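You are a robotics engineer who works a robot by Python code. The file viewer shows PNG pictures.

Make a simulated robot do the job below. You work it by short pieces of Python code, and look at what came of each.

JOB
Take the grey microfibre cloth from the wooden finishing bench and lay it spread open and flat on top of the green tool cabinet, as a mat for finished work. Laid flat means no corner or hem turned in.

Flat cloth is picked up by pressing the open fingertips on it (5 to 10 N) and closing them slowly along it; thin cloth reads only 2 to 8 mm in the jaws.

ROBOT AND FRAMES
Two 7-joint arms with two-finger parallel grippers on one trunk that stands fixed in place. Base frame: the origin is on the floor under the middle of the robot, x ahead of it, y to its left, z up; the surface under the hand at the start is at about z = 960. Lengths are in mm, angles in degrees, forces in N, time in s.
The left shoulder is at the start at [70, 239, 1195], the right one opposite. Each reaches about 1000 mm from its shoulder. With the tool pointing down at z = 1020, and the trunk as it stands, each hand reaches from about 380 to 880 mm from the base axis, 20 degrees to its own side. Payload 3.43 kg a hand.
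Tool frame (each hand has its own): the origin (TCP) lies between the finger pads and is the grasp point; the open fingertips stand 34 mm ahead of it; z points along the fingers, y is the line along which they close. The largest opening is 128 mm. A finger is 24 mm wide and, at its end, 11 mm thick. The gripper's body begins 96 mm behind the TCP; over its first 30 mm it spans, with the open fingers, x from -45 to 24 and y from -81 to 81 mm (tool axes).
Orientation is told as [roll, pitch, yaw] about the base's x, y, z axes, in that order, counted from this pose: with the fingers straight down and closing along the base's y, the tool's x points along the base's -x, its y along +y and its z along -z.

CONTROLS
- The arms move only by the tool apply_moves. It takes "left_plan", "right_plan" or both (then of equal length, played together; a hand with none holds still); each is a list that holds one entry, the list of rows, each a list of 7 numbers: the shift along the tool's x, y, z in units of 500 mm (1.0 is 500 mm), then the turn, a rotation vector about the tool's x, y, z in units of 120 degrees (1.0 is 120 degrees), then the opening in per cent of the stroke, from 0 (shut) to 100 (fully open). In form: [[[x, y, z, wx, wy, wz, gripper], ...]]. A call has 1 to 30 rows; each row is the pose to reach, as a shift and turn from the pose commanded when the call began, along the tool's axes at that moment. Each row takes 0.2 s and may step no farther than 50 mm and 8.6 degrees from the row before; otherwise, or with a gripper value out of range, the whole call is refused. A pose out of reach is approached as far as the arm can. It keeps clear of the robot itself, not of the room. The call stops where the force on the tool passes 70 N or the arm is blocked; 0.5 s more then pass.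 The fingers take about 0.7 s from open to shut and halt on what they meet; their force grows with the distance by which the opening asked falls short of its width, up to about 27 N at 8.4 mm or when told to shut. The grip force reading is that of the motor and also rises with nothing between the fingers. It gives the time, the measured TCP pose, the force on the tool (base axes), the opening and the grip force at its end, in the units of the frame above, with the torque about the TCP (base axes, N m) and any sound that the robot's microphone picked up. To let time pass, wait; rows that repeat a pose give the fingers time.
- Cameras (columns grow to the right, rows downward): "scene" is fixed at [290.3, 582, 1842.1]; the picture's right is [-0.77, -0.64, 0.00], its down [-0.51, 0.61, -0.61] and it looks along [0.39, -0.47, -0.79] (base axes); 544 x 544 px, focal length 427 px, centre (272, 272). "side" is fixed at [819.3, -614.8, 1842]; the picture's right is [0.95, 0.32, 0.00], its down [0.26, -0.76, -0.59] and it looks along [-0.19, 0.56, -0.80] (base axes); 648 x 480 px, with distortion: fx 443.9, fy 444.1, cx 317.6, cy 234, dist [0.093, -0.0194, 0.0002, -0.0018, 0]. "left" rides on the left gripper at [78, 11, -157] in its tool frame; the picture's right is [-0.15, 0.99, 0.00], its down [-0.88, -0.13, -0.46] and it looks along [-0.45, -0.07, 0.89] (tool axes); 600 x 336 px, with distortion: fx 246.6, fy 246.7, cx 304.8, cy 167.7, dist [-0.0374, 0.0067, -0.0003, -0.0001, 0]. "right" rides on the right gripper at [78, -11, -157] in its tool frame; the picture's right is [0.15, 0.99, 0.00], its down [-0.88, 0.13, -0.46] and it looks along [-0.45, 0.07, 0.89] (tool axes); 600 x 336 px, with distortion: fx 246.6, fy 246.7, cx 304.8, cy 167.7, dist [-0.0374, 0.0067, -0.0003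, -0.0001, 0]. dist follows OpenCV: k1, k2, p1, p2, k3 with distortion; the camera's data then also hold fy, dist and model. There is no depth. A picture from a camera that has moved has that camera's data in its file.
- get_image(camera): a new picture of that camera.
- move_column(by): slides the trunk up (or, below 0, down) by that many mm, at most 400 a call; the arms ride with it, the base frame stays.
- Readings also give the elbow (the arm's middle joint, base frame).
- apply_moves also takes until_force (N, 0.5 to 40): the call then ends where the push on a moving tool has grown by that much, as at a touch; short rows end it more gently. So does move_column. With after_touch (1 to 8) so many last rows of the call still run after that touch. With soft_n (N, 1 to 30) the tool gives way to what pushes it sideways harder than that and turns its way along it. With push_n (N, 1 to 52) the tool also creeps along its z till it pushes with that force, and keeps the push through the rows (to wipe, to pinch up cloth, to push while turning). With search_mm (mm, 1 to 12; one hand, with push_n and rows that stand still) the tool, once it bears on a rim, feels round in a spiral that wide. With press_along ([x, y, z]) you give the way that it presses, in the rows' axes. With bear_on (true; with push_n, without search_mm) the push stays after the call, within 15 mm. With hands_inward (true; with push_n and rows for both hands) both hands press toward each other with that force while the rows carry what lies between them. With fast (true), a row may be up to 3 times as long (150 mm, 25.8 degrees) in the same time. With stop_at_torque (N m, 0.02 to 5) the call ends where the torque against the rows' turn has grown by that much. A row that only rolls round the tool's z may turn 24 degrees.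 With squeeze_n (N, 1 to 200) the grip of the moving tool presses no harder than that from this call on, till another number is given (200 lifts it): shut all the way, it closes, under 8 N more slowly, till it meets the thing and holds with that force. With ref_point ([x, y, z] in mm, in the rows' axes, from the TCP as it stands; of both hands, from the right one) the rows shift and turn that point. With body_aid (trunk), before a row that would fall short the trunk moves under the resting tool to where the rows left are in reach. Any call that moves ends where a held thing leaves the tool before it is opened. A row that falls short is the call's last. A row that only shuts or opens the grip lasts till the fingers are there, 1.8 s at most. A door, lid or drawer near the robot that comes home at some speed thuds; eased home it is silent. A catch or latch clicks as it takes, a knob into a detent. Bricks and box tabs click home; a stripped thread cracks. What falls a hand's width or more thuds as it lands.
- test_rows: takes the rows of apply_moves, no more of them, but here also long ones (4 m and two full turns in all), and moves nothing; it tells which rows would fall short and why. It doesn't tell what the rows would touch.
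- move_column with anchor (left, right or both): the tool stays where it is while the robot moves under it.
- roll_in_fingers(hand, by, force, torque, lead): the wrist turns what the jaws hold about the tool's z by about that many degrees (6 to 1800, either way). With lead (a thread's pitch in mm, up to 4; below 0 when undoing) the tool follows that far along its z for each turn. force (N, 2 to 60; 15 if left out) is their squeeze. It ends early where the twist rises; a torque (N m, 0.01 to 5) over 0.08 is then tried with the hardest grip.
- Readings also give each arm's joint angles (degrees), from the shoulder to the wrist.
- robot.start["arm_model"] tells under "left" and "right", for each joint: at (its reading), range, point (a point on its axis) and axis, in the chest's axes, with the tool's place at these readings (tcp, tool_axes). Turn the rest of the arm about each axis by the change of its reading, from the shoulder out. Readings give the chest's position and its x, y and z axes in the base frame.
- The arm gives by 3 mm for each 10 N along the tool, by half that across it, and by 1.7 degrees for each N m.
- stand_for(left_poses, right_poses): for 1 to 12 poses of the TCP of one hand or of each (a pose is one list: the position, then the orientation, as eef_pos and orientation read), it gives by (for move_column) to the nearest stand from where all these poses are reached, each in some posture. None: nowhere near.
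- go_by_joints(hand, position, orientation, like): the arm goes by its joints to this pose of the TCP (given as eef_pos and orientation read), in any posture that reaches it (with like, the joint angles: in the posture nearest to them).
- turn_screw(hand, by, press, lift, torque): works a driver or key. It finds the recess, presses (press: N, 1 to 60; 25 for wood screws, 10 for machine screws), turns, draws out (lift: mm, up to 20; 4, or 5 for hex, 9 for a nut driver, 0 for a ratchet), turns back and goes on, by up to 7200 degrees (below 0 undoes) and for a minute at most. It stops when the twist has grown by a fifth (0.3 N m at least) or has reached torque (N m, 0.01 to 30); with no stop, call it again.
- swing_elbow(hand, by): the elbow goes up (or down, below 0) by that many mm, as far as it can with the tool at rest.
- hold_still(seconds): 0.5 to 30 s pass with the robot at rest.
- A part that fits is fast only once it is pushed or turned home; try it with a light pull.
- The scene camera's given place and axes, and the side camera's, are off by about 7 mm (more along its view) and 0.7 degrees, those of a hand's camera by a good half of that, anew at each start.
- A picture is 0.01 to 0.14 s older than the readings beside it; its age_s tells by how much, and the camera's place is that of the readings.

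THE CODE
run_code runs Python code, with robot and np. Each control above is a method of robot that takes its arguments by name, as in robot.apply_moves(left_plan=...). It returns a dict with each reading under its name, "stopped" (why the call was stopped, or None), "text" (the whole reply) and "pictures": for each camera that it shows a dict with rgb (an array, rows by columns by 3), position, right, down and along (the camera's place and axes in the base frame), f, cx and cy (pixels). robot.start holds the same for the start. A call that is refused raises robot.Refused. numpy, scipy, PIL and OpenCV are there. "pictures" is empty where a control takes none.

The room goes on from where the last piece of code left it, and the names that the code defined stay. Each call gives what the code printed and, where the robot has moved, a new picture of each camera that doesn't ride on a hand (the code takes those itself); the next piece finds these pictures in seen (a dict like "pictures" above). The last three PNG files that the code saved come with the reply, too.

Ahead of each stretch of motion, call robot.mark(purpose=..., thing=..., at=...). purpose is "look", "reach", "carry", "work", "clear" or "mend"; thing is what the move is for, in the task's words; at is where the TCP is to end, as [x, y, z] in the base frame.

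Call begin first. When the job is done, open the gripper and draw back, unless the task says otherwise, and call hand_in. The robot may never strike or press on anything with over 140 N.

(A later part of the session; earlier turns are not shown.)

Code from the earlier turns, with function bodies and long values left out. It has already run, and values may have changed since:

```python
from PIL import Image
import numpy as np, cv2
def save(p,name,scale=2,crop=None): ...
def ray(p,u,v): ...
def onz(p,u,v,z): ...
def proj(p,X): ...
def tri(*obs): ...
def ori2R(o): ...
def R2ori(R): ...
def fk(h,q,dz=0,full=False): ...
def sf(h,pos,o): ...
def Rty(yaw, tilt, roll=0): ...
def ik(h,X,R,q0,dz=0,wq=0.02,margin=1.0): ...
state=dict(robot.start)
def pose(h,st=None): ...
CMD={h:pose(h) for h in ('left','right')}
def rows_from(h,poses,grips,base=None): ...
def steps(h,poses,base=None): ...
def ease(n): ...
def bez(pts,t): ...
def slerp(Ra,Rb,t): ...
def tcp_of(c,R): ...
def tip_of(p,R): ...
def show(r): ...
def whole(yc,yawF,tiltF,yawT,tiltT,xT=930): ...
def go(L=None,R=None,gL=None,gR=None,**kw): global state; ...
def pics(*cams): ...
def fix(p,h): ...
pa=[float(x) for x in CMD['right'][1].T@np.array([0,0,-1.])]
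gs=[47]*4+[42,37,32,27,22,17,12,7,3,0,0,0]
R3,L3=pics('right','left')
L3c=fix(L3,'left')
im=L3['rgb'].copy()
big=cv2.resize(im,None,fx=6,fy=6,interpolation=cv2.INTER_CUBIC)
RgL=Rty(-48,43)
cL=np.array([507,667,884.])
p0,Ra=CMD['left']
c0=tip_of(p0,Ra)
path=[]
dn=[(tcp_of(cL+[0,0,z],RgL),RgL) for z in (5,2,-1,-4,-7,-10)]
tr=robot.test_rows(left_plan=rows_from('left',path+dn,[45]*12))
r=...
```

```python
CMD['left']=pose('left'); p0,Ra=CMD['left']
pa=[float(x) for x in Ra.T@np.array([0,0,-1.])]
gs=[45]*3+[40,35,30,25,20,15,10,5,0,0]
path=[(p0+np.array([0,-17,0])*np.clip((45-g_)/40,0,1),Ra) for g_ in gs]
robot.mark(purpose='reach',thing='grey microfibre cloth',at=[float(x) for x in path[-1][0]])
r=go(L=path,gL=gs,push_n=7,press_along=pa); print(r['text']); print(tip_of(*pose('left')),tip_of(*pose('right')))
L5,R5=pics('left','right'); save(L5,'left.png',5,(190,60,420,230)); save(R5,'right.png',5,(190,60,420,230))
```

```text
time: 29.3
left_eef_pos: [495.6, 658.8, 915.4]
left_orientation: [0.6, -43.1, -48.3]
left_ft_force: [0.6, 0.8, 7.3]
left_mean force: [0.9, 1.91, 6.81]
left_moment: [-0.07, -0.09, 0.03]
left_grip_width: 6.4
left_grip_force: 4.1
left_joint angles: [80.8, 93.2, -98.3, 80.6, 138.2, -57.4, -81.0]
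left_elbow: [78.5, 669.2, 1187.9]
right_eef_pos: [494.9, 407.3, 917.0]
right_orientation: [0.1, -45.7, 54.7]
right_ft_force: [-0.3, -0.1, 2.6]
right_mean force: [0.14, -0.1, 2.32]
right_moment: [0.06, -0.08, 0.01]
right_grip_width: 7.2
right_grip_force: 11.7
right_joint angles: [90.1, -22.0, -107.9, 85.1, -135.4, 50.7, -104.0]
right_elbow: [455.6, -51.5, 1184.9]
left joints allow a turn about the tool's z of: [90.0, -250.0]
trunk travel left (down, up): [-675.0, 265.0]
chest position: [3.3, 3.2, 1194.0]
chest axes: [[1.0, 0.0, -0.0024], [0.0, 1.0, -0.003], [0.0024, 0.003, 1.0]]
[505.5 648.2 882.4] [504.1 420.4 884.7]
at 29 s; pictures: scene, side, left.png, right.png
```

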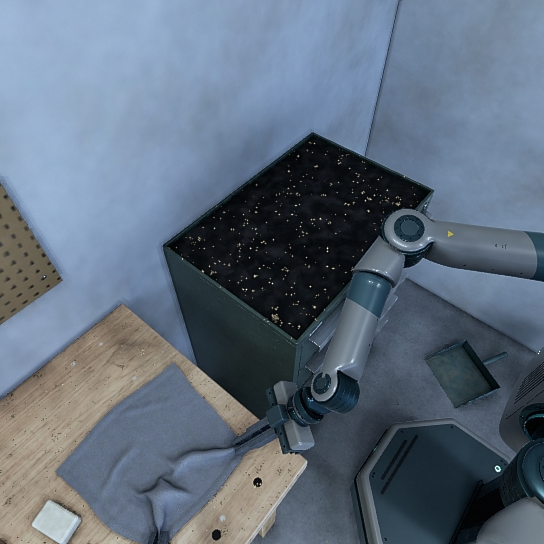

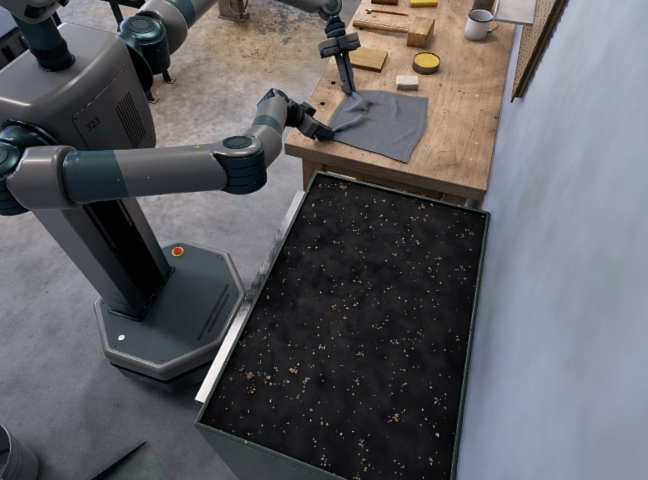

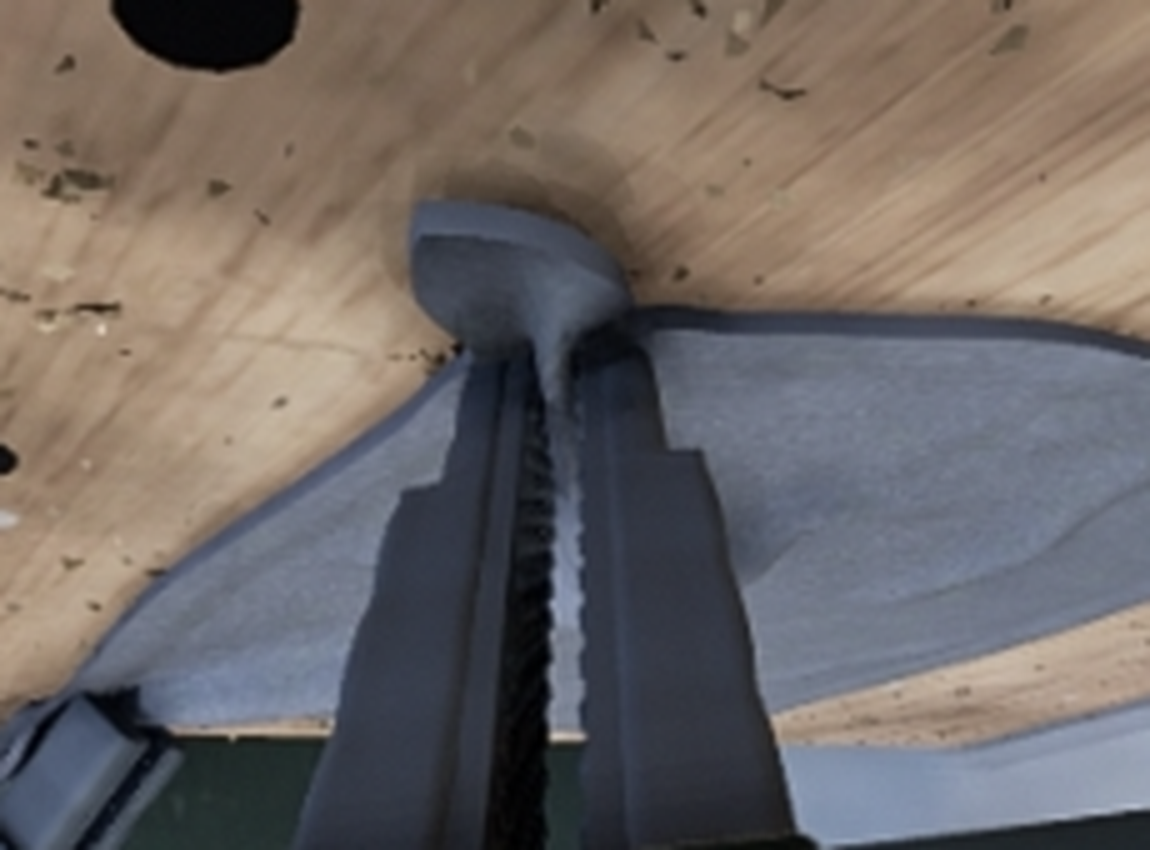

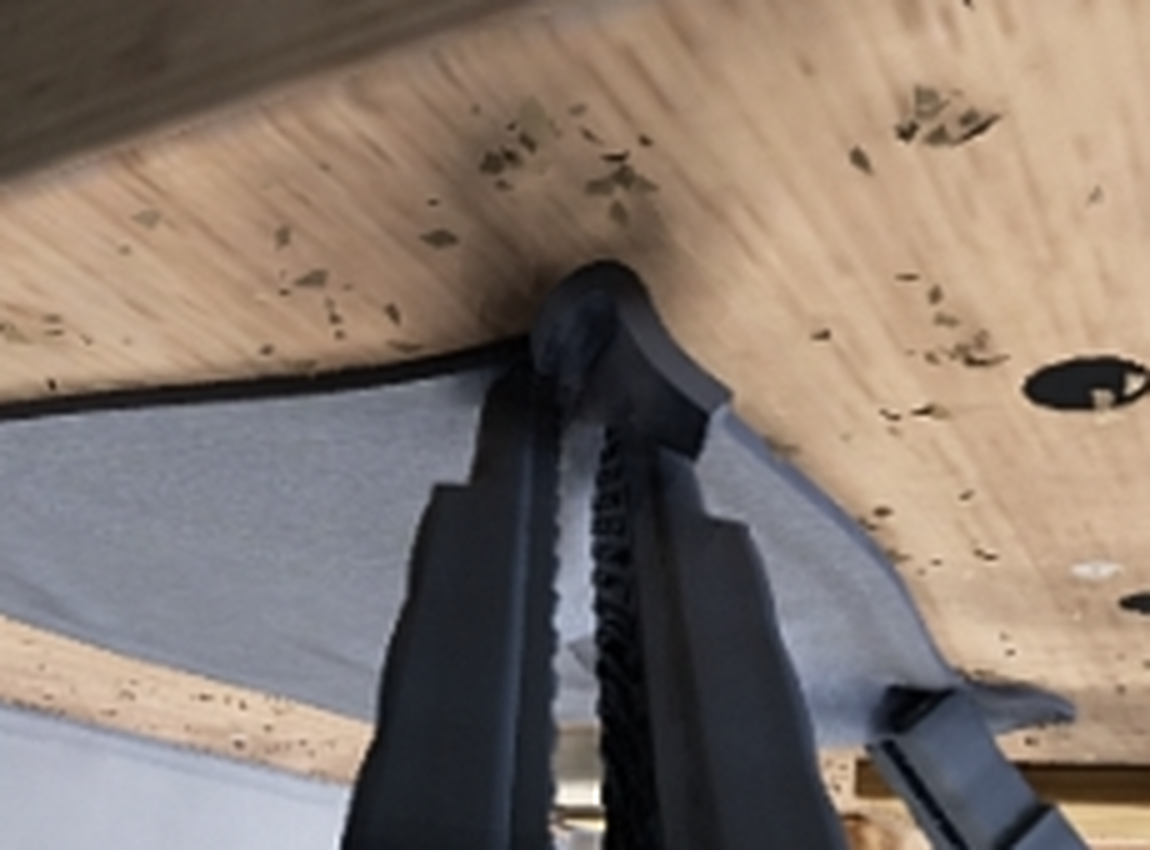

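```python
CMD['left']=pose('left');CMD['right']=pose('right')
cR0=tip_of(*CMD['right']); cL0=tip_of(*CMD['left'])
m0=(cR0+cL0)/2; SEP=228
RR0,RL0=CMD['right'][1],CMD['left'][1]
def two(m,RRr,RLl,sep=None):
    s=SEP if sep is None else sep
    return (tcp_of(np.array(m)+[0,s/2,0],RLl),RLl),(tcp_of(np.array(m)-[0,s/2,0],RRr),RRr)
PL=[];PR=[]
for t in ease(8):
    a,b=two(bez([m0,m0+[0,-3,60],[540,518,1010]],t),slerp(RR0,Rty(53,43),t),slerp(RL0,Rty(-48,42),t)); PL.append(a);PR.append(b)
tr=robot.test_rows(left_plan=rows_from('left',PL,[0]*8),right_plan=rows_from('right',PR,[0]*8)); print(tr['text'])
if 'every row' in tr['text']:
    robot.mark(purpose='carry',thing='grey microfibre cloth',at=[620,-200,995])
    r=go(PL,PR,0,0); show(r)
    L6,R6=pics('left','right'); save(L6,'left.png'); save(R6,'right.png')
```

```text
every row is in reach
stopped None
time 31.4
left_eef_pos [530.7, 641.0, 1039.8]
left_orientation [-0.5, -42.2, -48.1]
left_ft_force [-0.5, 0.0, -0.4]
left_grip_width 6.3
left_grip_force 3.5
left_joint angles [87.3, 90.8, -83.4, 81.4, 126.2, -72.1, -62.5]
right_eef_pos [530.5, 392.6, 1042.3]
right_orientation [0.1, -43.2, 52.8]
right_ft_force [0.1, 0.0, 0.4]
right_grip_width 7.2
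right_grip_force 11.6
right_joint angles [102.5, -18.5, -98.9, 84.1, -115.7, 53.2, -115.7]
chest position [2.7, 2.9, 1194.4]
at 32 s; pictures: scene, side, left.png, right.png
```

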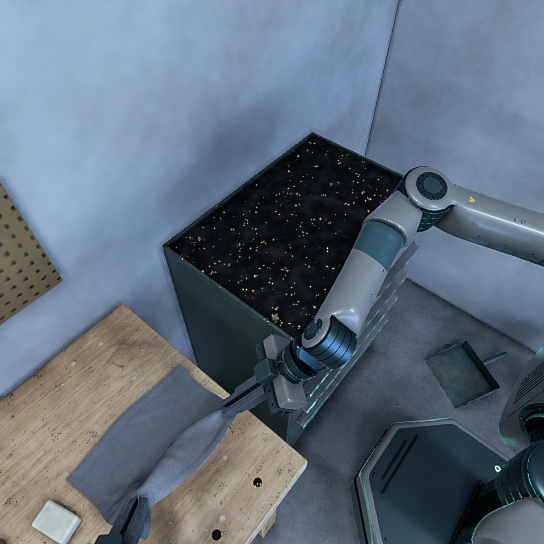

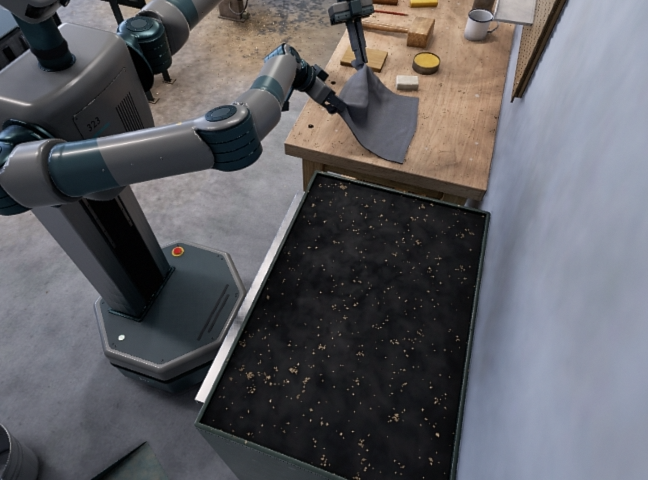

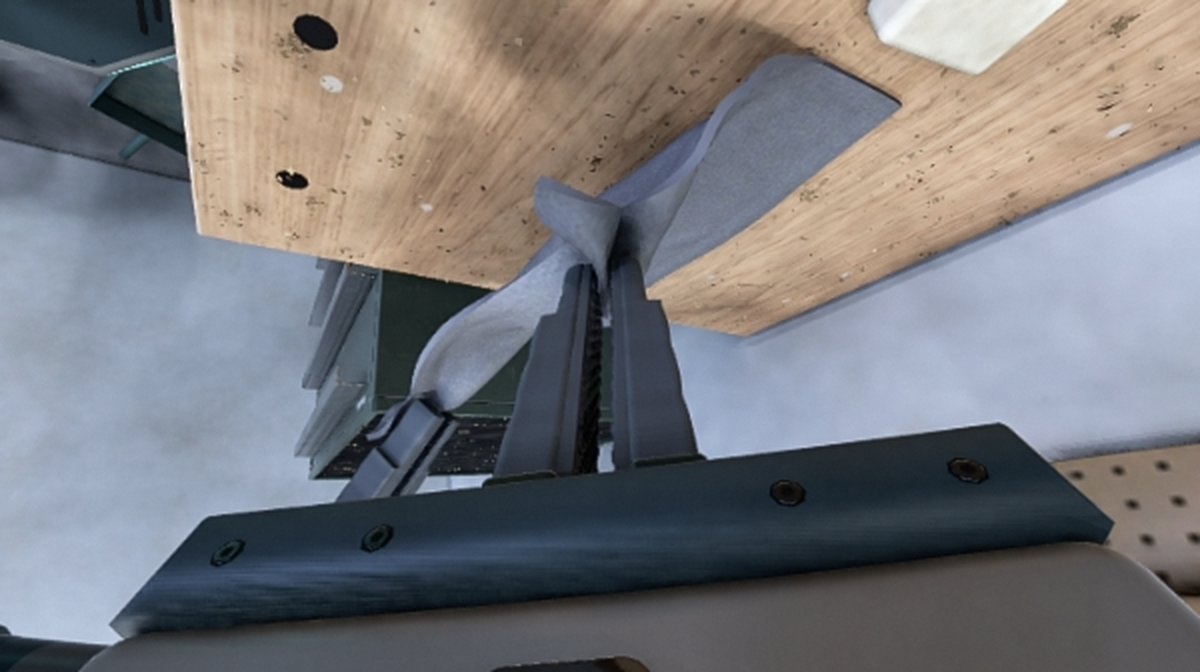

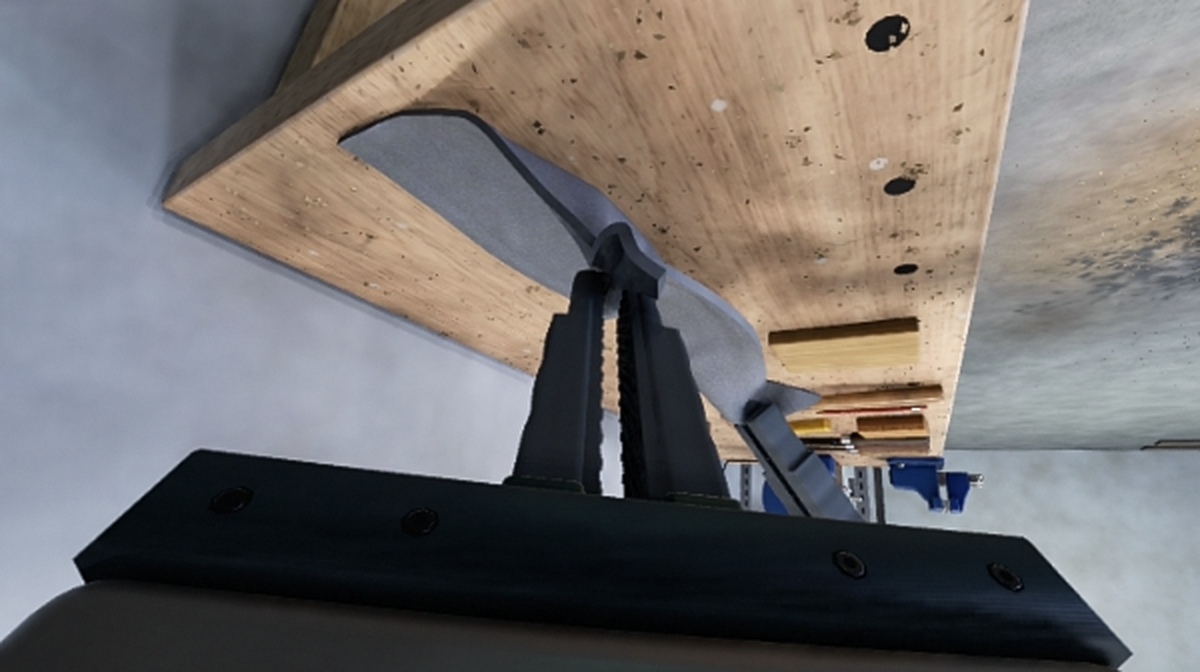

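```python
save(seen['scene'],'scene.png',4,(30,330,330,544))
qs={h:np.array(state[h+'_joint angles']) for h in ('left','right')}
for dz in (0,150,250):
  for yT,tT in ((20,45),(30,45),(25,38)):
    s={'left':'','right':''}
    for h,sg in (('right',1),('left',-1)):
        q=qs[h].copy()
        for mid,yaw,tilt in (([600,500,1200],50,43),([700,400,1310],45,45),([830,180,1315],(45+yT)/2,tT),([925,-80,1310],yT,tT),([850,-80,1130],(yT+45)/2,tT),([740,-80,1030],42,43),([620,-80,962],48,43)):
            R=Rty(sg*yaw,tilt); c=np.array(mid,float)+[0,-sg*117,0]
            q,e,a=ik(h,tcp_of(c,R),R,q,dz); s[h]+=' j4=%d j6=%d j7=%d(%d)|'%(q[3],q[5],q[6],e)
    print(dz,yT,tT); print('  R',s['right']); print('  L',s['left'])
```

```text
0 20 45
  R  j4=68 j6=63 j7=-137(0)| j4=56 j6=69 j7=-152(0)| j4=54 j6=71 j7=-160(0)| j4=45 j6=68 j7=-170(11)| j4=78 j6=56 j7=-170(0)| j4=101 j6=50 j7=-169(0)| j4=121 j6=45 j7=-163(0)|
  L  j4=62 j6=-95 j7=-52(0)| j4=53 j6=-93 j7=-38(0)| j4=59 j6=-74 j7=-8(0)| j4=24 j6=-68 j7=6(0)| j4=76 j6=-54 j7=25(0)| j4=100 j6=-50 j7=32(0)| j4=122 j6=-51 j7=44(0)|
0 30 45
  R  j4=68 j6=63 j7=-137(0)| j4=56 j6=69 j7=-152(0)| j4=52 j6=71 j7=-167(0)| j4=55 j6=66 j7=-170(32)| j4=80 j6=54 j7=-170(11)| j4=101 j6=49 j7=-169(0)| j4=121 j6=45 j7=-163(0)|
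  L  j4=62 j6=-95 j7=-52(0)| j4=53 j6=-93 j7=-38(0)| j4=55 j6=-76 j7=-15(0)| j4=10 j6=-70 j7=-13(0)| j4=74 j6=-54 j7=16(0)| j4=100 j6=-51 j7=32(0)| j4=122 j6=-52 j7=44(0)|
0 25 38
  R  j4=68 j6=63 j7=-137(0)| j4=56 j6=69 j7=-152(0)| j4=40 j6=79 j7=-170(2)| j4=46 j6=73 j7=-170(34)| j4=75 j6=64 j7=-170(11)| j4=101 j6=52 j7=-169(0)| j4=121 j6=46 j7=-163(0)|
  L  j4=62 j6=-95 j7=-52(0)| j4=53 j6=-93 j7=-38(0)| j4=46 j6=-83 j7=-15(0)| j4=9 j6=-74 j7=-7(17)| j4=67 j6=-61 j7=15(0)| j4=100 j6=-51 j7=32(0)| j4=122 j6=-52 j7=43(0)|
150 20 45
  R  j4=77 j6=53 j7=-124(0)| j4=73 j6=57 j7=-138(0)| j4=72 j6=57 j7=-147(0)| j4=59 j6=57 j7=-165(0)| j4=81 j6=43 j7=-167(0)| j4=99 j6=36 j7=-166(0)| j4=115 j6=33 j7=-159(0)|
  L  j4=72 j6=-77 j7=-60(0)| j4=71 j6=-76 j7=-40(0)| j4=76 j6=-60 j7=-2(0)| j4=53 j6=-57 j7=26(0)| j4=80 j6=-44 j7=32(0)| j4=98 j6=-42 j7=38(0)| j4=115 j6=-45 j7=46(0)|
150 30 45
  R  j4=77 j6=53 j7=-124(0)| j4=73 j6=57 j7=-138(0)| j4=71 j6=57 j7=-155(0)| j4=63 j6=55 j7=-170(15)| j4=82 j6=35 j7=-170(6)| j4=99 j6=30 j7=-163(0)| j4=115 j6=29 j7=-154(0)|
  L  j4=72 j6=-77 j7=-60(0)| j4=71 j6=-76 j7=-40(0)| j4=73 j6=-61 j7=-10(0)| j4=50 j6=-55 j7=9(0)| j4=78 j6=-42 j7=22(0)| j4=98 j6=-43 j7=36(0)| j4=115 j6=-46 j7=44(0)|
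150 25 38
  R  j4=77 j6=53 j7=-124(0)| j4=73 j6=57 j7=-138(0)| j4=62 j6=65 j7=-158(0)| j4=54 j6=64 j7=-170(13)| j4=77 j6=46 j7=-170(5)| j4=99 j6=33 j7=-165(0)| j4=115 j6=31 j7=-157(0)|
  L  j4=72 j6=-77 j7=-60(0)| j4=71 j6=-76 j7=-40(0)| j4=68 j6=-68 j7=-8(0)| j4=38 j6=-63 j7=8(0)| j4=72 j6=-49 j7=21(0)| j4=98 j6=-43 j7=36(0)| j4=115 j6=-46 j7=44(0)|
250 20 45
  R  j4=77 j6=48 j7=-118(0)| j4=78 j6=50 j7=-129(0)| j4=77 j6=48 j7=-139(0)| j4=65 j6=47 j7=-159(0)| j4=79 j6=32 j7=-164(0)| j4=92 j6=25 j7=-164(0)| j4=106 j6=24 j7=-157(0)|
  L  j4=72 j6=-66 j7=-70(0)| j4=76 j6=-65 j7=-45(0)| j4=81 j6=-50 j7=0(0)| j4=60 j6=-51 j7=33(0)| j4=77 j6=-38 j7=36(0)| j4=92 j6=-35 j7=39(0)| j4=106 j6=-38 j7=45(0)|
250 30 45
  R  j4=77 j6=48 j7=-118(0)| j4=78 j6=50 j7=-129(0)| j4=76 j6=47 j7=-148(0)| j4=65 j6=45 j7=-170(10)| j4=79 j6=22 j7=-170(4)| j4=92 j6=21 j7=-159(0)| j4=106 j6=22 j7=-152(0)|
  L  j4=72 j6=-66 j7=-70(0)| j4=76 j6=-65 j7=-45(0)| j4=78 j6=-51 j7=-10(0)| j4=57 j6=-46 j7=15(0)| j4=75 j6=-34 j7=25(0)| j4=92 j6=-37 j7=38(0)| j4=106 j6=-39 j7=43(0)|
250 25 38
  R  j4=77 j6=48 j7=-118(0)| j4=78 j6=50 j7=-129(0)| j4=69 j6=56 j7=-152(0)| j4=57 j6=56 j7=-170(6)| j4=75 j6=34 j7=-170(4)| j4=92 j6=23 j7=-162(0)| j4=106 j6=23 j7=-155(0)|
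  L  j4=72 j6=-66 j7=-70(0)| j4=76 j6=-65 j7=-45(0)| j4=74 j6=-58 j7=-6(0)| j4=48 j6=-55 j7=15(0)| j4=71 j6=-41 j7=23(0)| j4=92 j6=-37 j7=37(0)| j4=106 j6=-39 j7=43(0)|
at 32 s; pictures: scene.png
```

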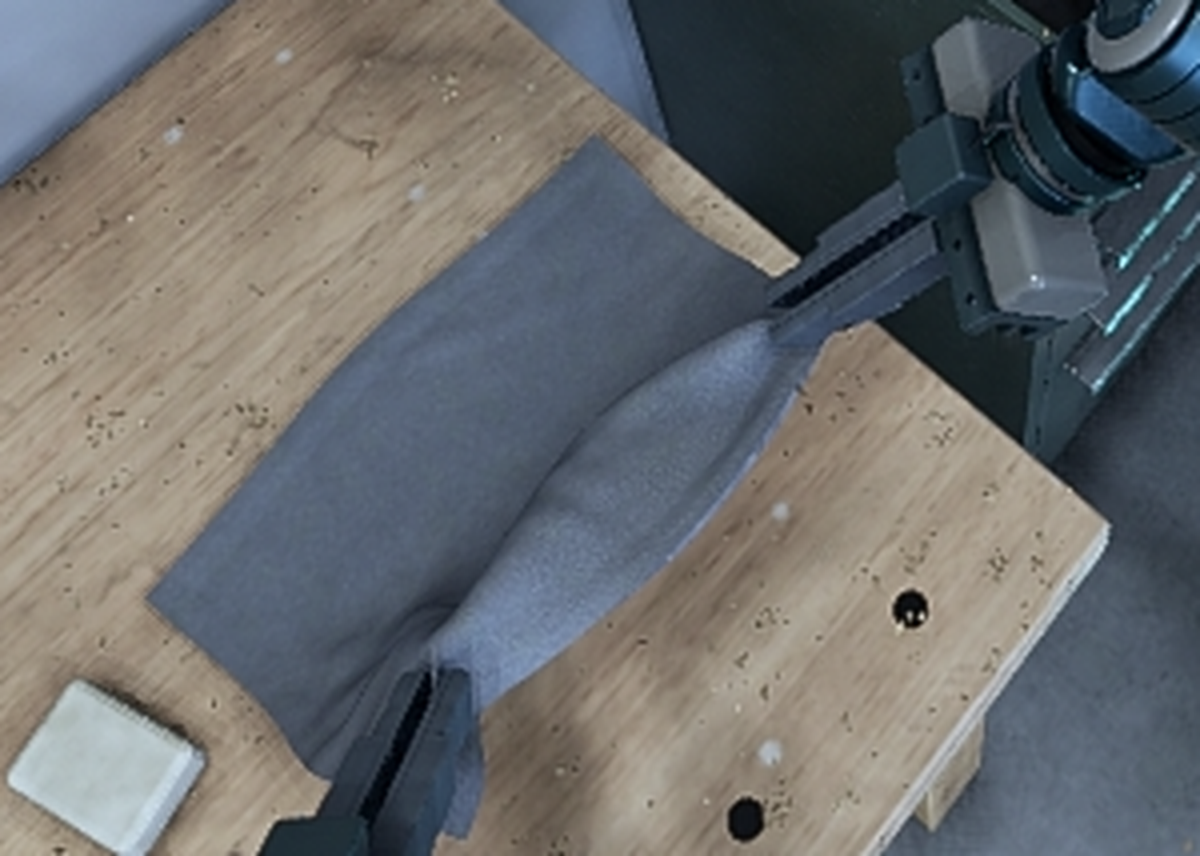

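```python
robot.mark(purpose='carry',thing='grey microfibre cloth',at=[620,-200,995])
r=robot.move_column(by=170); state=r; show(r)
CMD['left']=pose('left');CMD['right']=pose('right')
cR0=tip_of(*CMD['right']); cL0=tip_of(*CMD['left']); m0=(cR0+cL0)/2; print(cR0,cL0)
RR0,RL0=CMD['right'][1],CMD['left'][1]
mT=np.array([920,-80,1315.])
PL=[];PR=[]
for t in ease(30):
    m=bez([m0,[590,505,1380],[760,440,1320],[920,150,1315],mT],t)
    a,b=two(m,slerp(RR0,Rty(18,45),t),slerp(RL0,Rty(-24,45),t),sep=228+6*min(1,3*t)); PL.append(a);PR.append(b)
print(np.array([(tip_of(*a)+tip_of(*b))/2 for a,b in zip(PL,PR)])[::2])
print(steps('left',PL),steps('right',PR))
tr=robot.test_rows(left_plan=rows_from('left',PL,[0]*30),right_plan=rows_from('right',PR,[0]*30)); print(tr['text'])
```

```text
stopped None
time 34.4
left_eef_pos [533.0, 641.1, 1210.5]
left_orientation [-0.6, -41.8, -48.0]
left_ft_force [-1.2, -0.2, -0.2]
left_grip_width 6.3
left_grip_force 3.8
left_joint angles [83.6, 90.6, -79.1, 81.4, 125.5, -72.6, -61.7]
right_eef_pos [531.5, 391.4, 1211.0]
right_orientation [0.2, -43.2, 52.8]
right_ft_force [0.1, 0.2, -0.6]
right_grip_width 7.2
right_grip_force 11.3
right_joint angles [102.7, -18.4, -98.6, 84.2, -115.5, 53.4, -115.8]
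chest position [5.3, 6.7, 1362.5]
[ 540.2  403.  1178. ] [ 541.9  630.7 1177.2]
[[ 541.7  516.7 1180.2]
 [ 547.1  515.3 1199. ]
 [ 559.3  511.3 1229.4]
 [ 580.5  502.6 1262.5]
 [ 611.9  485.8 1291. ]
 [ 653.2  457.3 1310.9]
 [ 701.9  414.3 1321.4]
 [ 753.8  356.1 1324.5]
 [ 804.   284.8 1323.2]
 [ 847.7  205.5 1320.3]
 [ 881.2  125.  1317.6]
 [ 903.3   50.9 1316. ]
 [ 915.   -10.3 1315.2]
 [ 919.3  -54.  1315. ]
 [ 920.   -77.  1315. ]]
(np.float64(45.4), np.float64(1.2)) (np.float64(44.9), np.float64(1.7))
every row is in reach
at 35 s; pictures: scene, side
```

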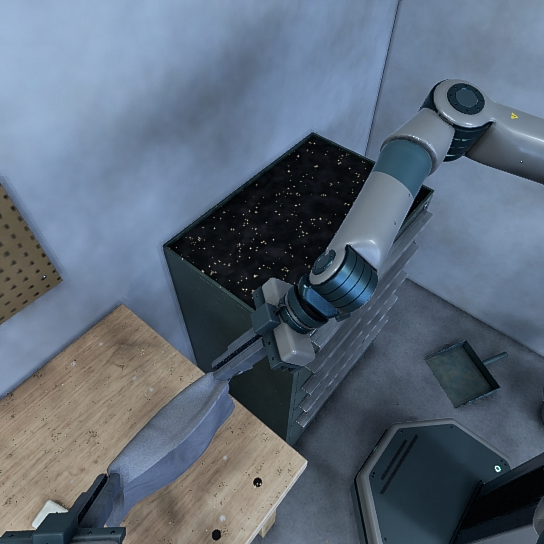

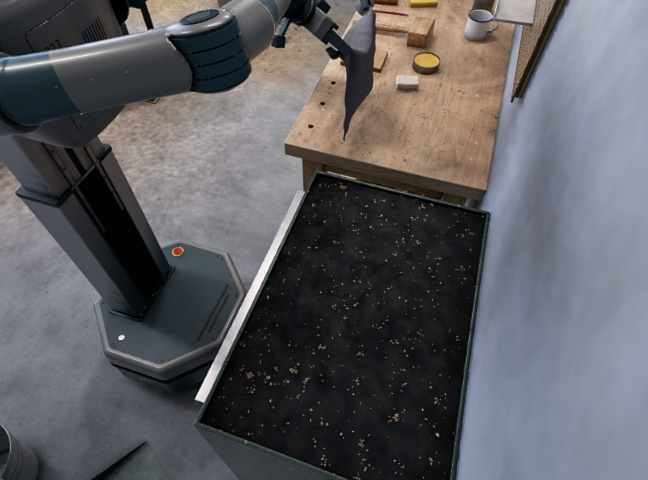

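```python
o,d=ray(seen['side'],344,140); print(o+d*(385-o[1])/d[1])
mT=np.array([920,-80,1292.])
PL=[];PR=[]
for t in ease(30):
    m=bez([m0,[590,505,1370],[760,440,1320],[920,150,1305],mT],t)
    a,b=two(m,slerp(RR0,Rty(18,45),t),slerp(RL0,Rty(-24,45),t),sep=228+6*min(1,3*t)); PL.append(a);PR.append(b)
tr=robot.test_rows(left_plan=rows_from('left',PL,[0]*30),right_plan=rows_from('right',PR,[0]*30)); print(tr['text'])
if 'every row' in tr['text']:
    r=go(PL,PR,0,0); show(r); print(tip_of(*pose('left')),tip_of(*pose('right')))
    L7,R7=pics('left','right'); save(L7,'left.png'); save(R7,'right.png')
```

```text
[564.2 385.  928.6]
every row is in reach
stopped None
time 43.3
left_eef_pos [905.3, 43.7, 1325.4]
left_orientation [0.1, -45.1, -23.9]
left_ft_force [0.5, -0.1, -0.2]
left_grip_width 6.3
left_grip_force 3.1
left_joint angles [101.0, 15.5, -90.4, 59.5, 79.9, -55.4, 25.1]
right_eef_pos [903.2, -201.7, 1329.6]
right_orientation [-0.3, -44.8, 18.5]
right_ft_force [-0.3, 0.0, 0.3]
right_grip_width 6.9
right_grip_force 9.9
right_joint angles [102.3, 29.6, -92.1, 65.6, -97.6, 55.5, -158.1]
chest position [6.7, -0.5, 1368.3]
[ 919.6   37.4 1292.9] [ 917.9 -197.  1297. ]
at 43 s; pictures: scene, side, left.png, right.png
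```

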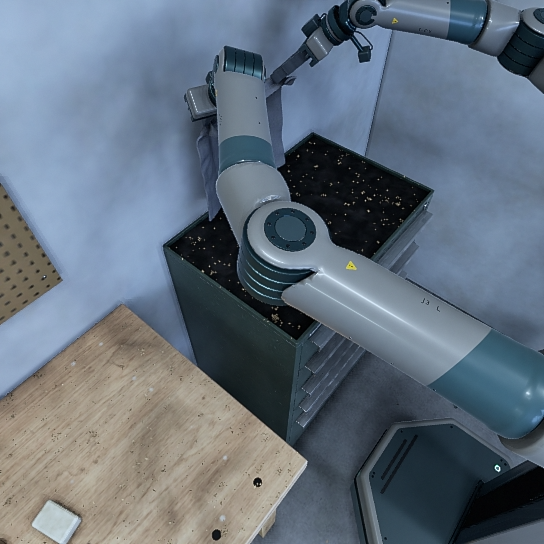

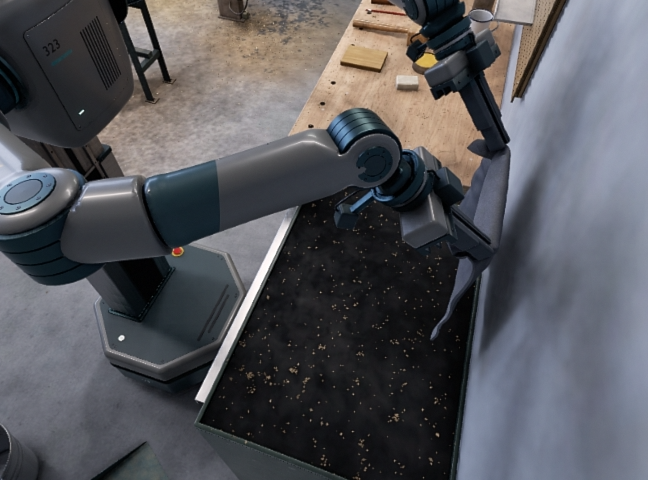

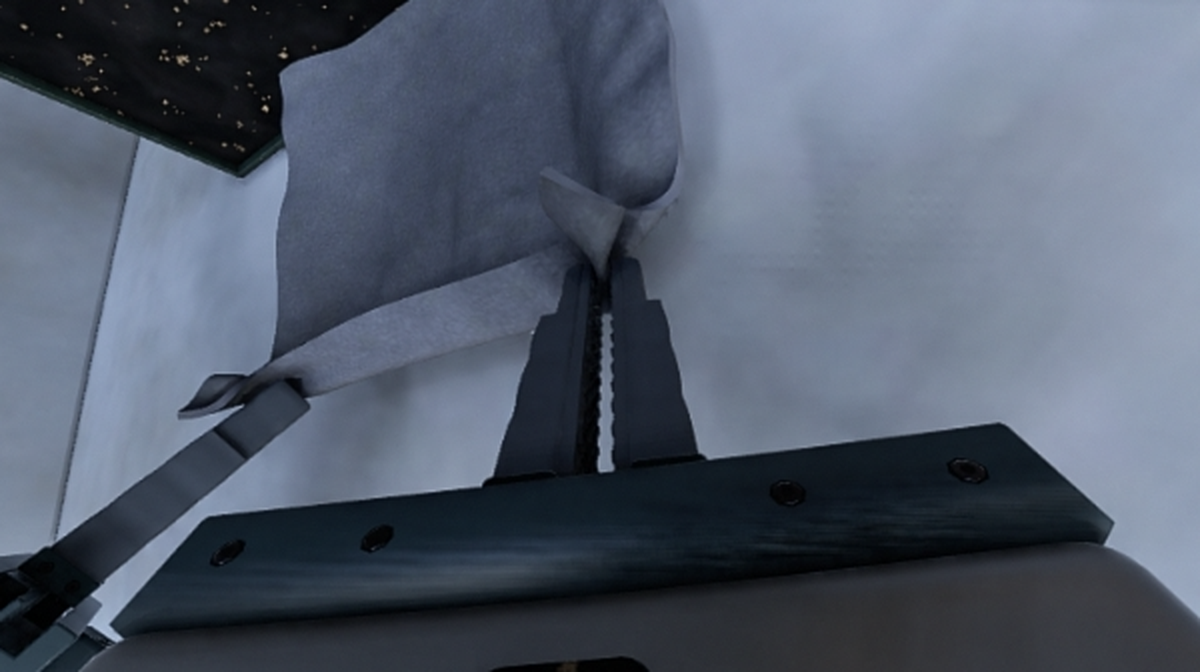

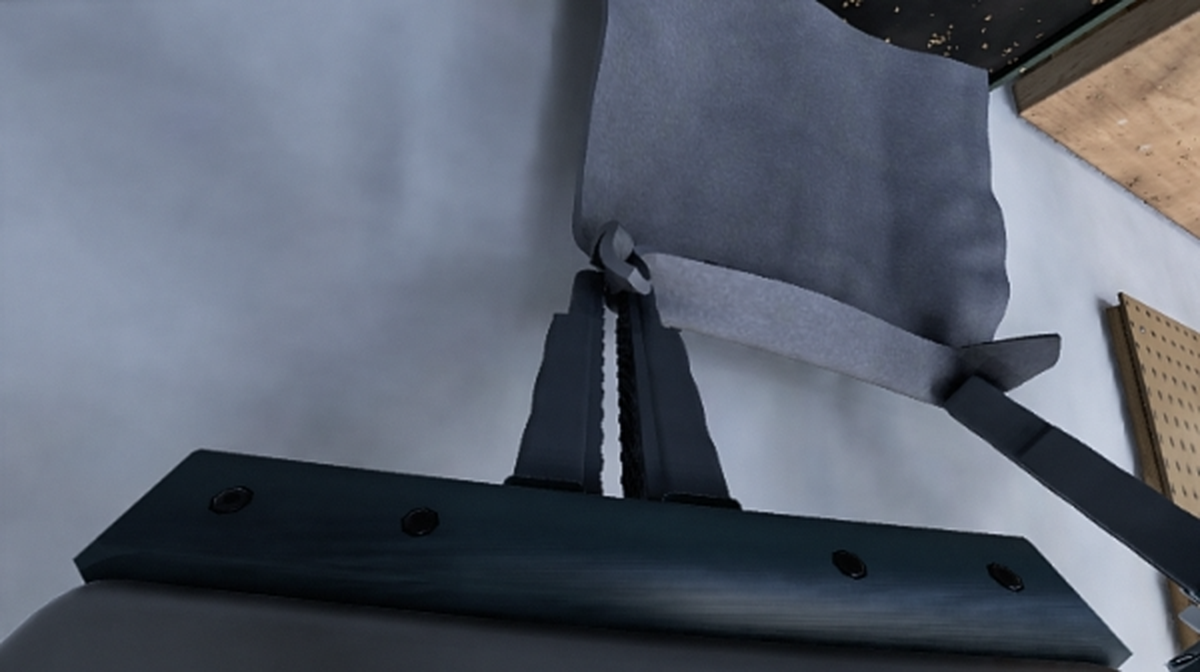

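```python
L7c,R7c=fix(L7,'left'),fix(R7,'right')
print('bottom right',tri((seen['side'],432,340),(L7c,281/2,72/2)))
print('bottom left',tri((seen['scene'],211,220),(R7c,987/2,71/2)))
print('cab far right',tri((seen['scene'],313,132),(L7c,243/2,178/2)))
# mat height from a speck seen by two cameras
save(seen['side'],'side.png',4,(380,120,560,380))
save(seen['scene'],'scene.png',4,(150,30,370,260))
```

```text
bottom right (array([ 910.7, -222. , 1043. ]), [3.1, 3.1])
bottom left (array([ 903.4,   83.8, 1045.2]), [3.6, 3.6])
cab far right (array([1007.1, -509.3,  954.6]), [3.1, 3.1])
at 43 s; pictures: side.png, scene.png
```

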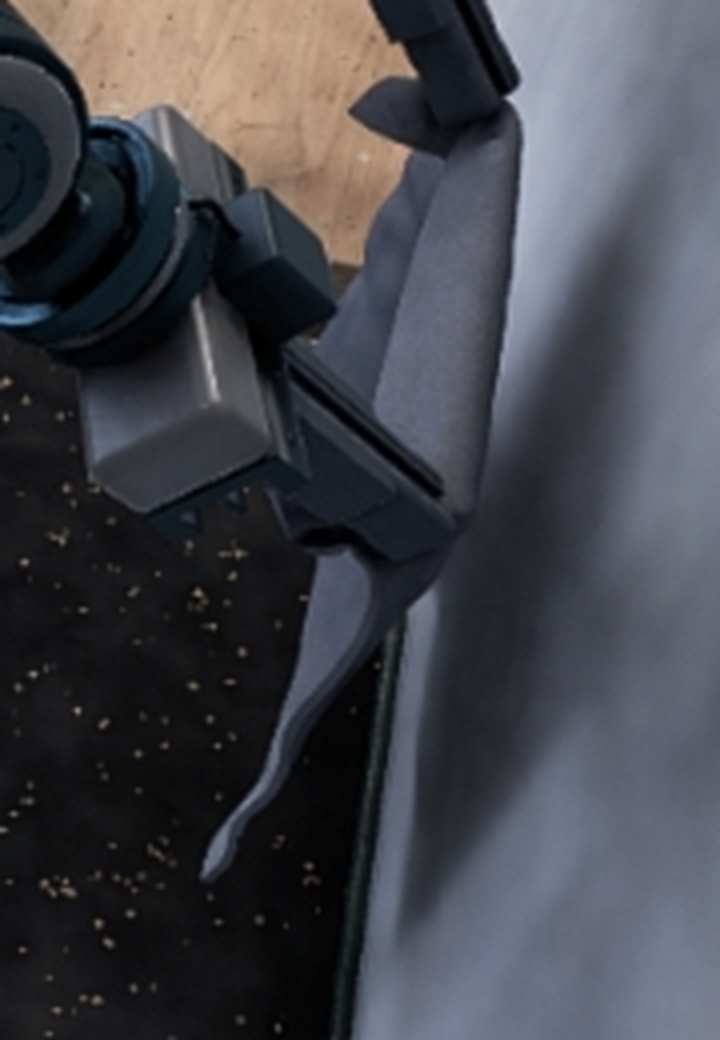

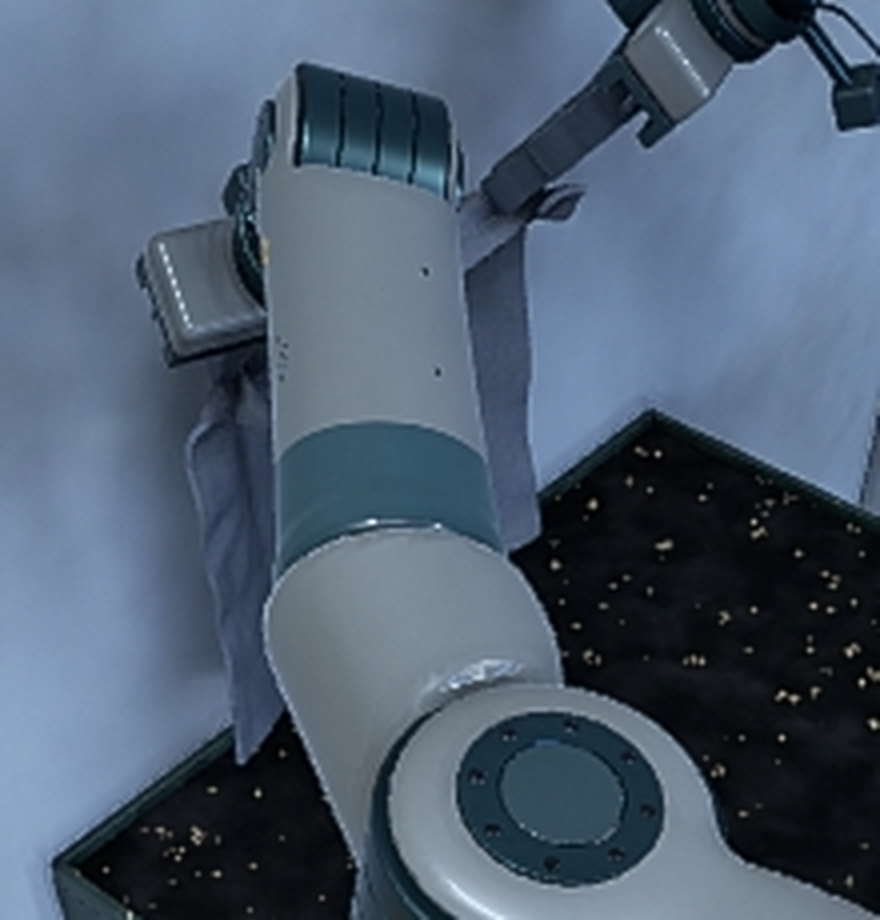

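```python
from scipy.interpolate import CubicSpline
W=np.array([[920,1292],[943,1268],[951,1240],[935,1215],[880,1190],[820,1150],[750,1085],[700,1035],[665,1003.]])
s=np.r_[0,np.cumsum(np.linalg.norm(np.diff(W,axis=0),axis=1))]; cs=CubicSpline(s/s[-1],W)
Ra_R,Ra_L=CMD['right'][1],CMD['left'][1]
RfR,RfL=Rty(50,43),Rty(-48,42)
n=30; tt=np.arange(1,n+1)/n; T=0.5*tt+0.5*ease(n)
PL=[];PR=[]
for t in T:
    x,z=cs(t); k=np.clip((930-x)/(930-665),0,1)*(t>0.2)
    a,b=two([x,-80,z],slerp(Ra_R,RfR,k**1.5),slerp(Ra_L,RfL,k**1.3),sep=234-k); PL.append(a);PR.append(b)
print(steps('left',PL),steps('right',PR))
tr=robot.test_rows(left_plan=rows_from('left',PL,[0]*n),right_plan=rows_from('right',PR,[0]*n)); print(tr['text'])
if 'every row' in tr['text']:
    robot.mark(purpose='carry',thing='grey microfibre cloth',at=[float(v) for v in tcp_of([640,-196,960],RfR)])
    r=go(PL,PR,0,0); show(r); print(tip_of(*pose('left')),tip_of(*pose('right')))
    L8,R8=pics('left','right'); save(L8,'left.png'); save(R8,'right.png'); save(seen['side'],'side.png',3,(180,150,520,480))
```

```text
(np.float64(18.2), np.float64(1.3)) (np.float64(18.2), np.float64(1.8))
every row is in reach
stopped None
time 51.0
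left_eef_pos [657.3, 48.3, 1036.3]
left_orientation [0.4, -42.1, -47.9]
left_ft_force [0.6, -0.1, -0.6]
left_grip_width 6.1
left_grip_force 3.9
left_joint angles [82.1, 36.7, -102.5, 109.2, 49.5, -40.7, 42.9]
right_eef_pos [655.9, -208.4, 1041.2]
right_orientation [-0.2, -43.0, 50.3]
right_ft_force [0.7, -0.1, -0.3]
right_grip_width 7.0
right_grip_force 10.3
right_joint angles [85.2, 55.1, -106.6, 108.4, -107.1, 28.7, -169.8]
chest position [6.1, -0.9, 1358.9]
[ 666.8   38.2 1003. ] [ 665.2 -197.4 1008.2]
at 51 s; pictures: scene, side, left.png, right.png, side.png
```

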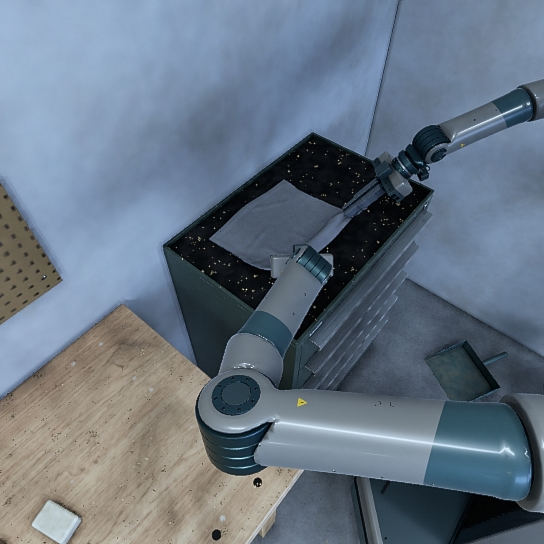

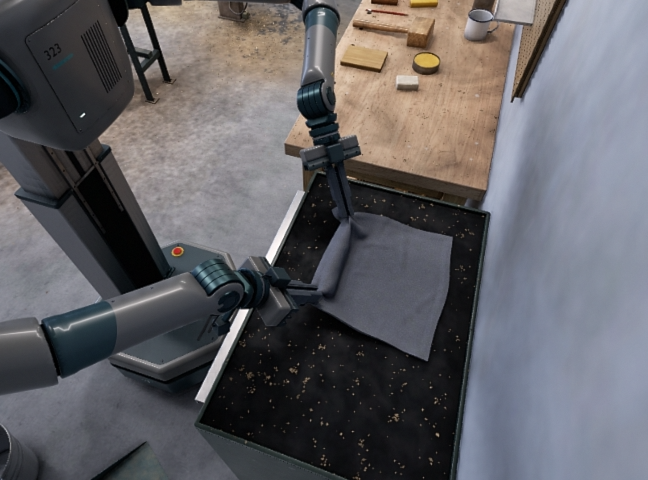

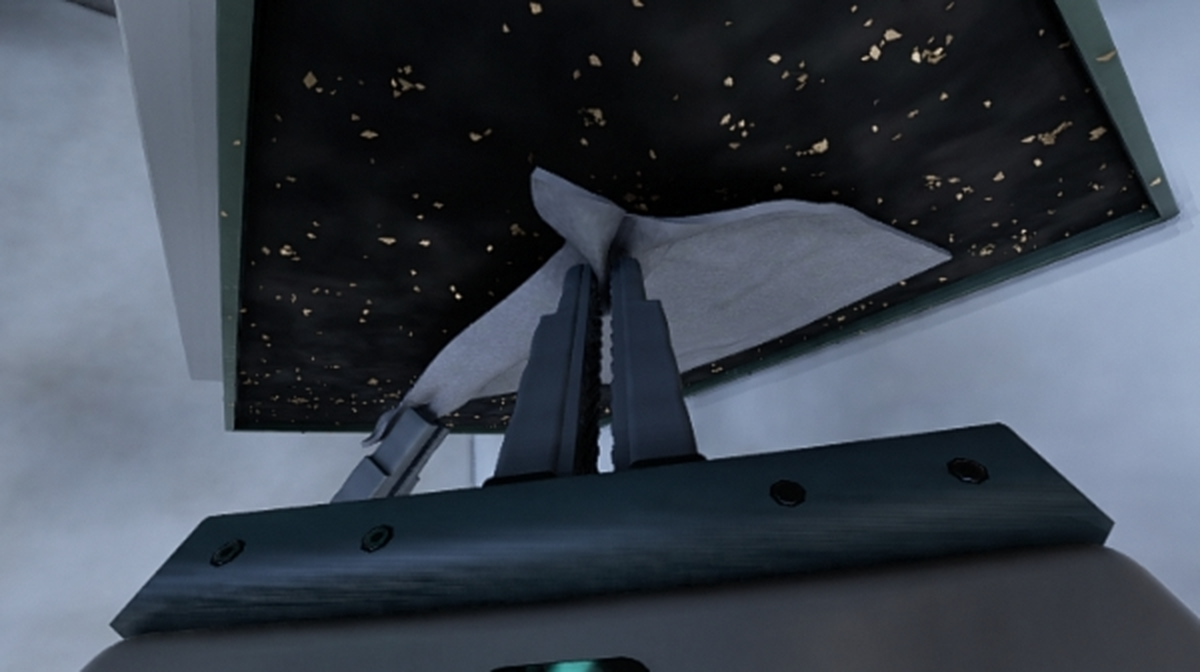

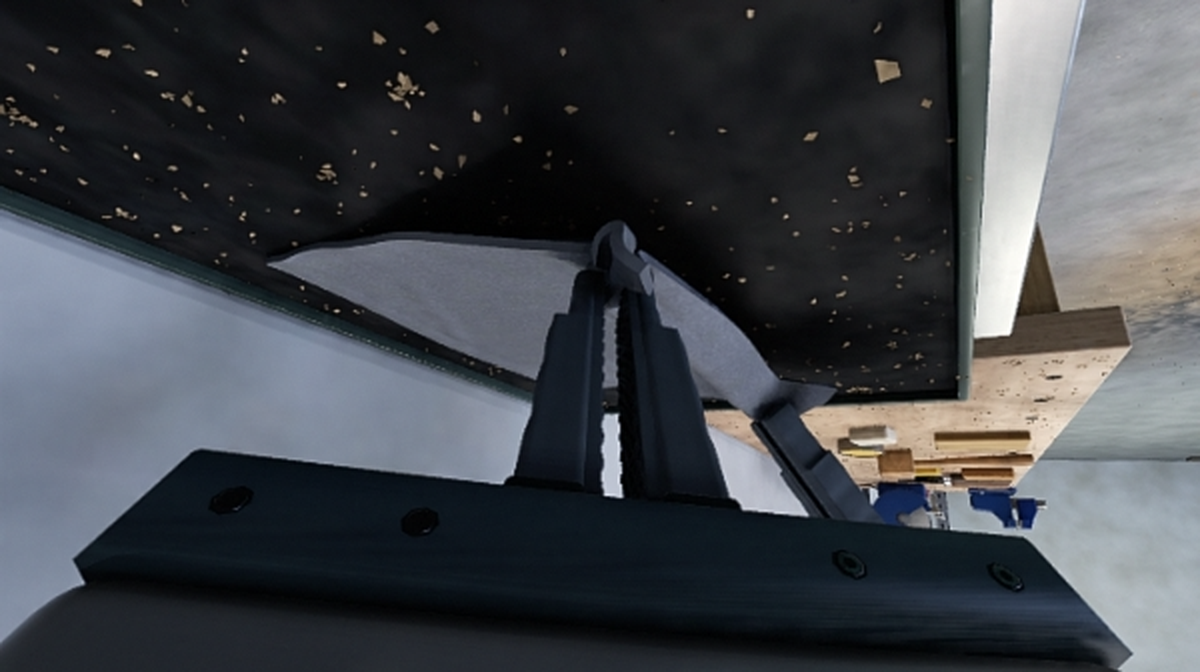

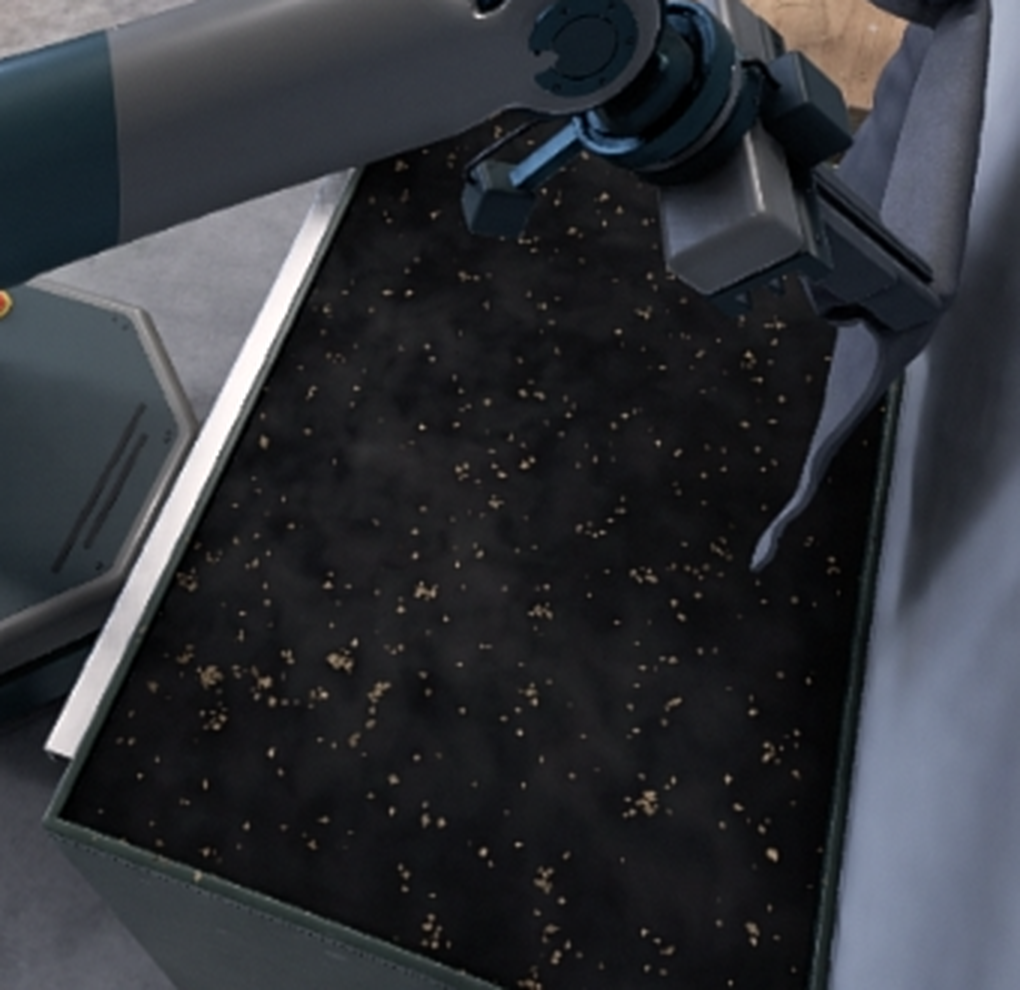

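```python
S8,D8=seen['scene'],seen['side']
L8c,R8c=fix(L8,'left'),fix(R8,'right')
print('far right',tri((S8,284,180),(D8,428,360),(R8c,267/2,264/2)))
print('far left',tri((S8,209,238),(D8,452,236),(L8c,952/2,257/2)))
print('speck',tri((D8,180+343/3,150+660/3),(R8c,403/2,87/2)))
save(D8,'side.png',6,(280,180,480,380)); save(S8,'scene.png',6,(190,150,400,300))
```

```text
far right (array([ 920.1, -233.6,  965.7]), [3.2, 5.8, 4.3])
far left (array([920.9,  92.3, 969.7]), [3.5, 2.4, 3.7])
speck (array([ 675.4, -316.1,  987.5]), [23.7, 23.7])
at 51 s; pictures: side.png, scene.png
```

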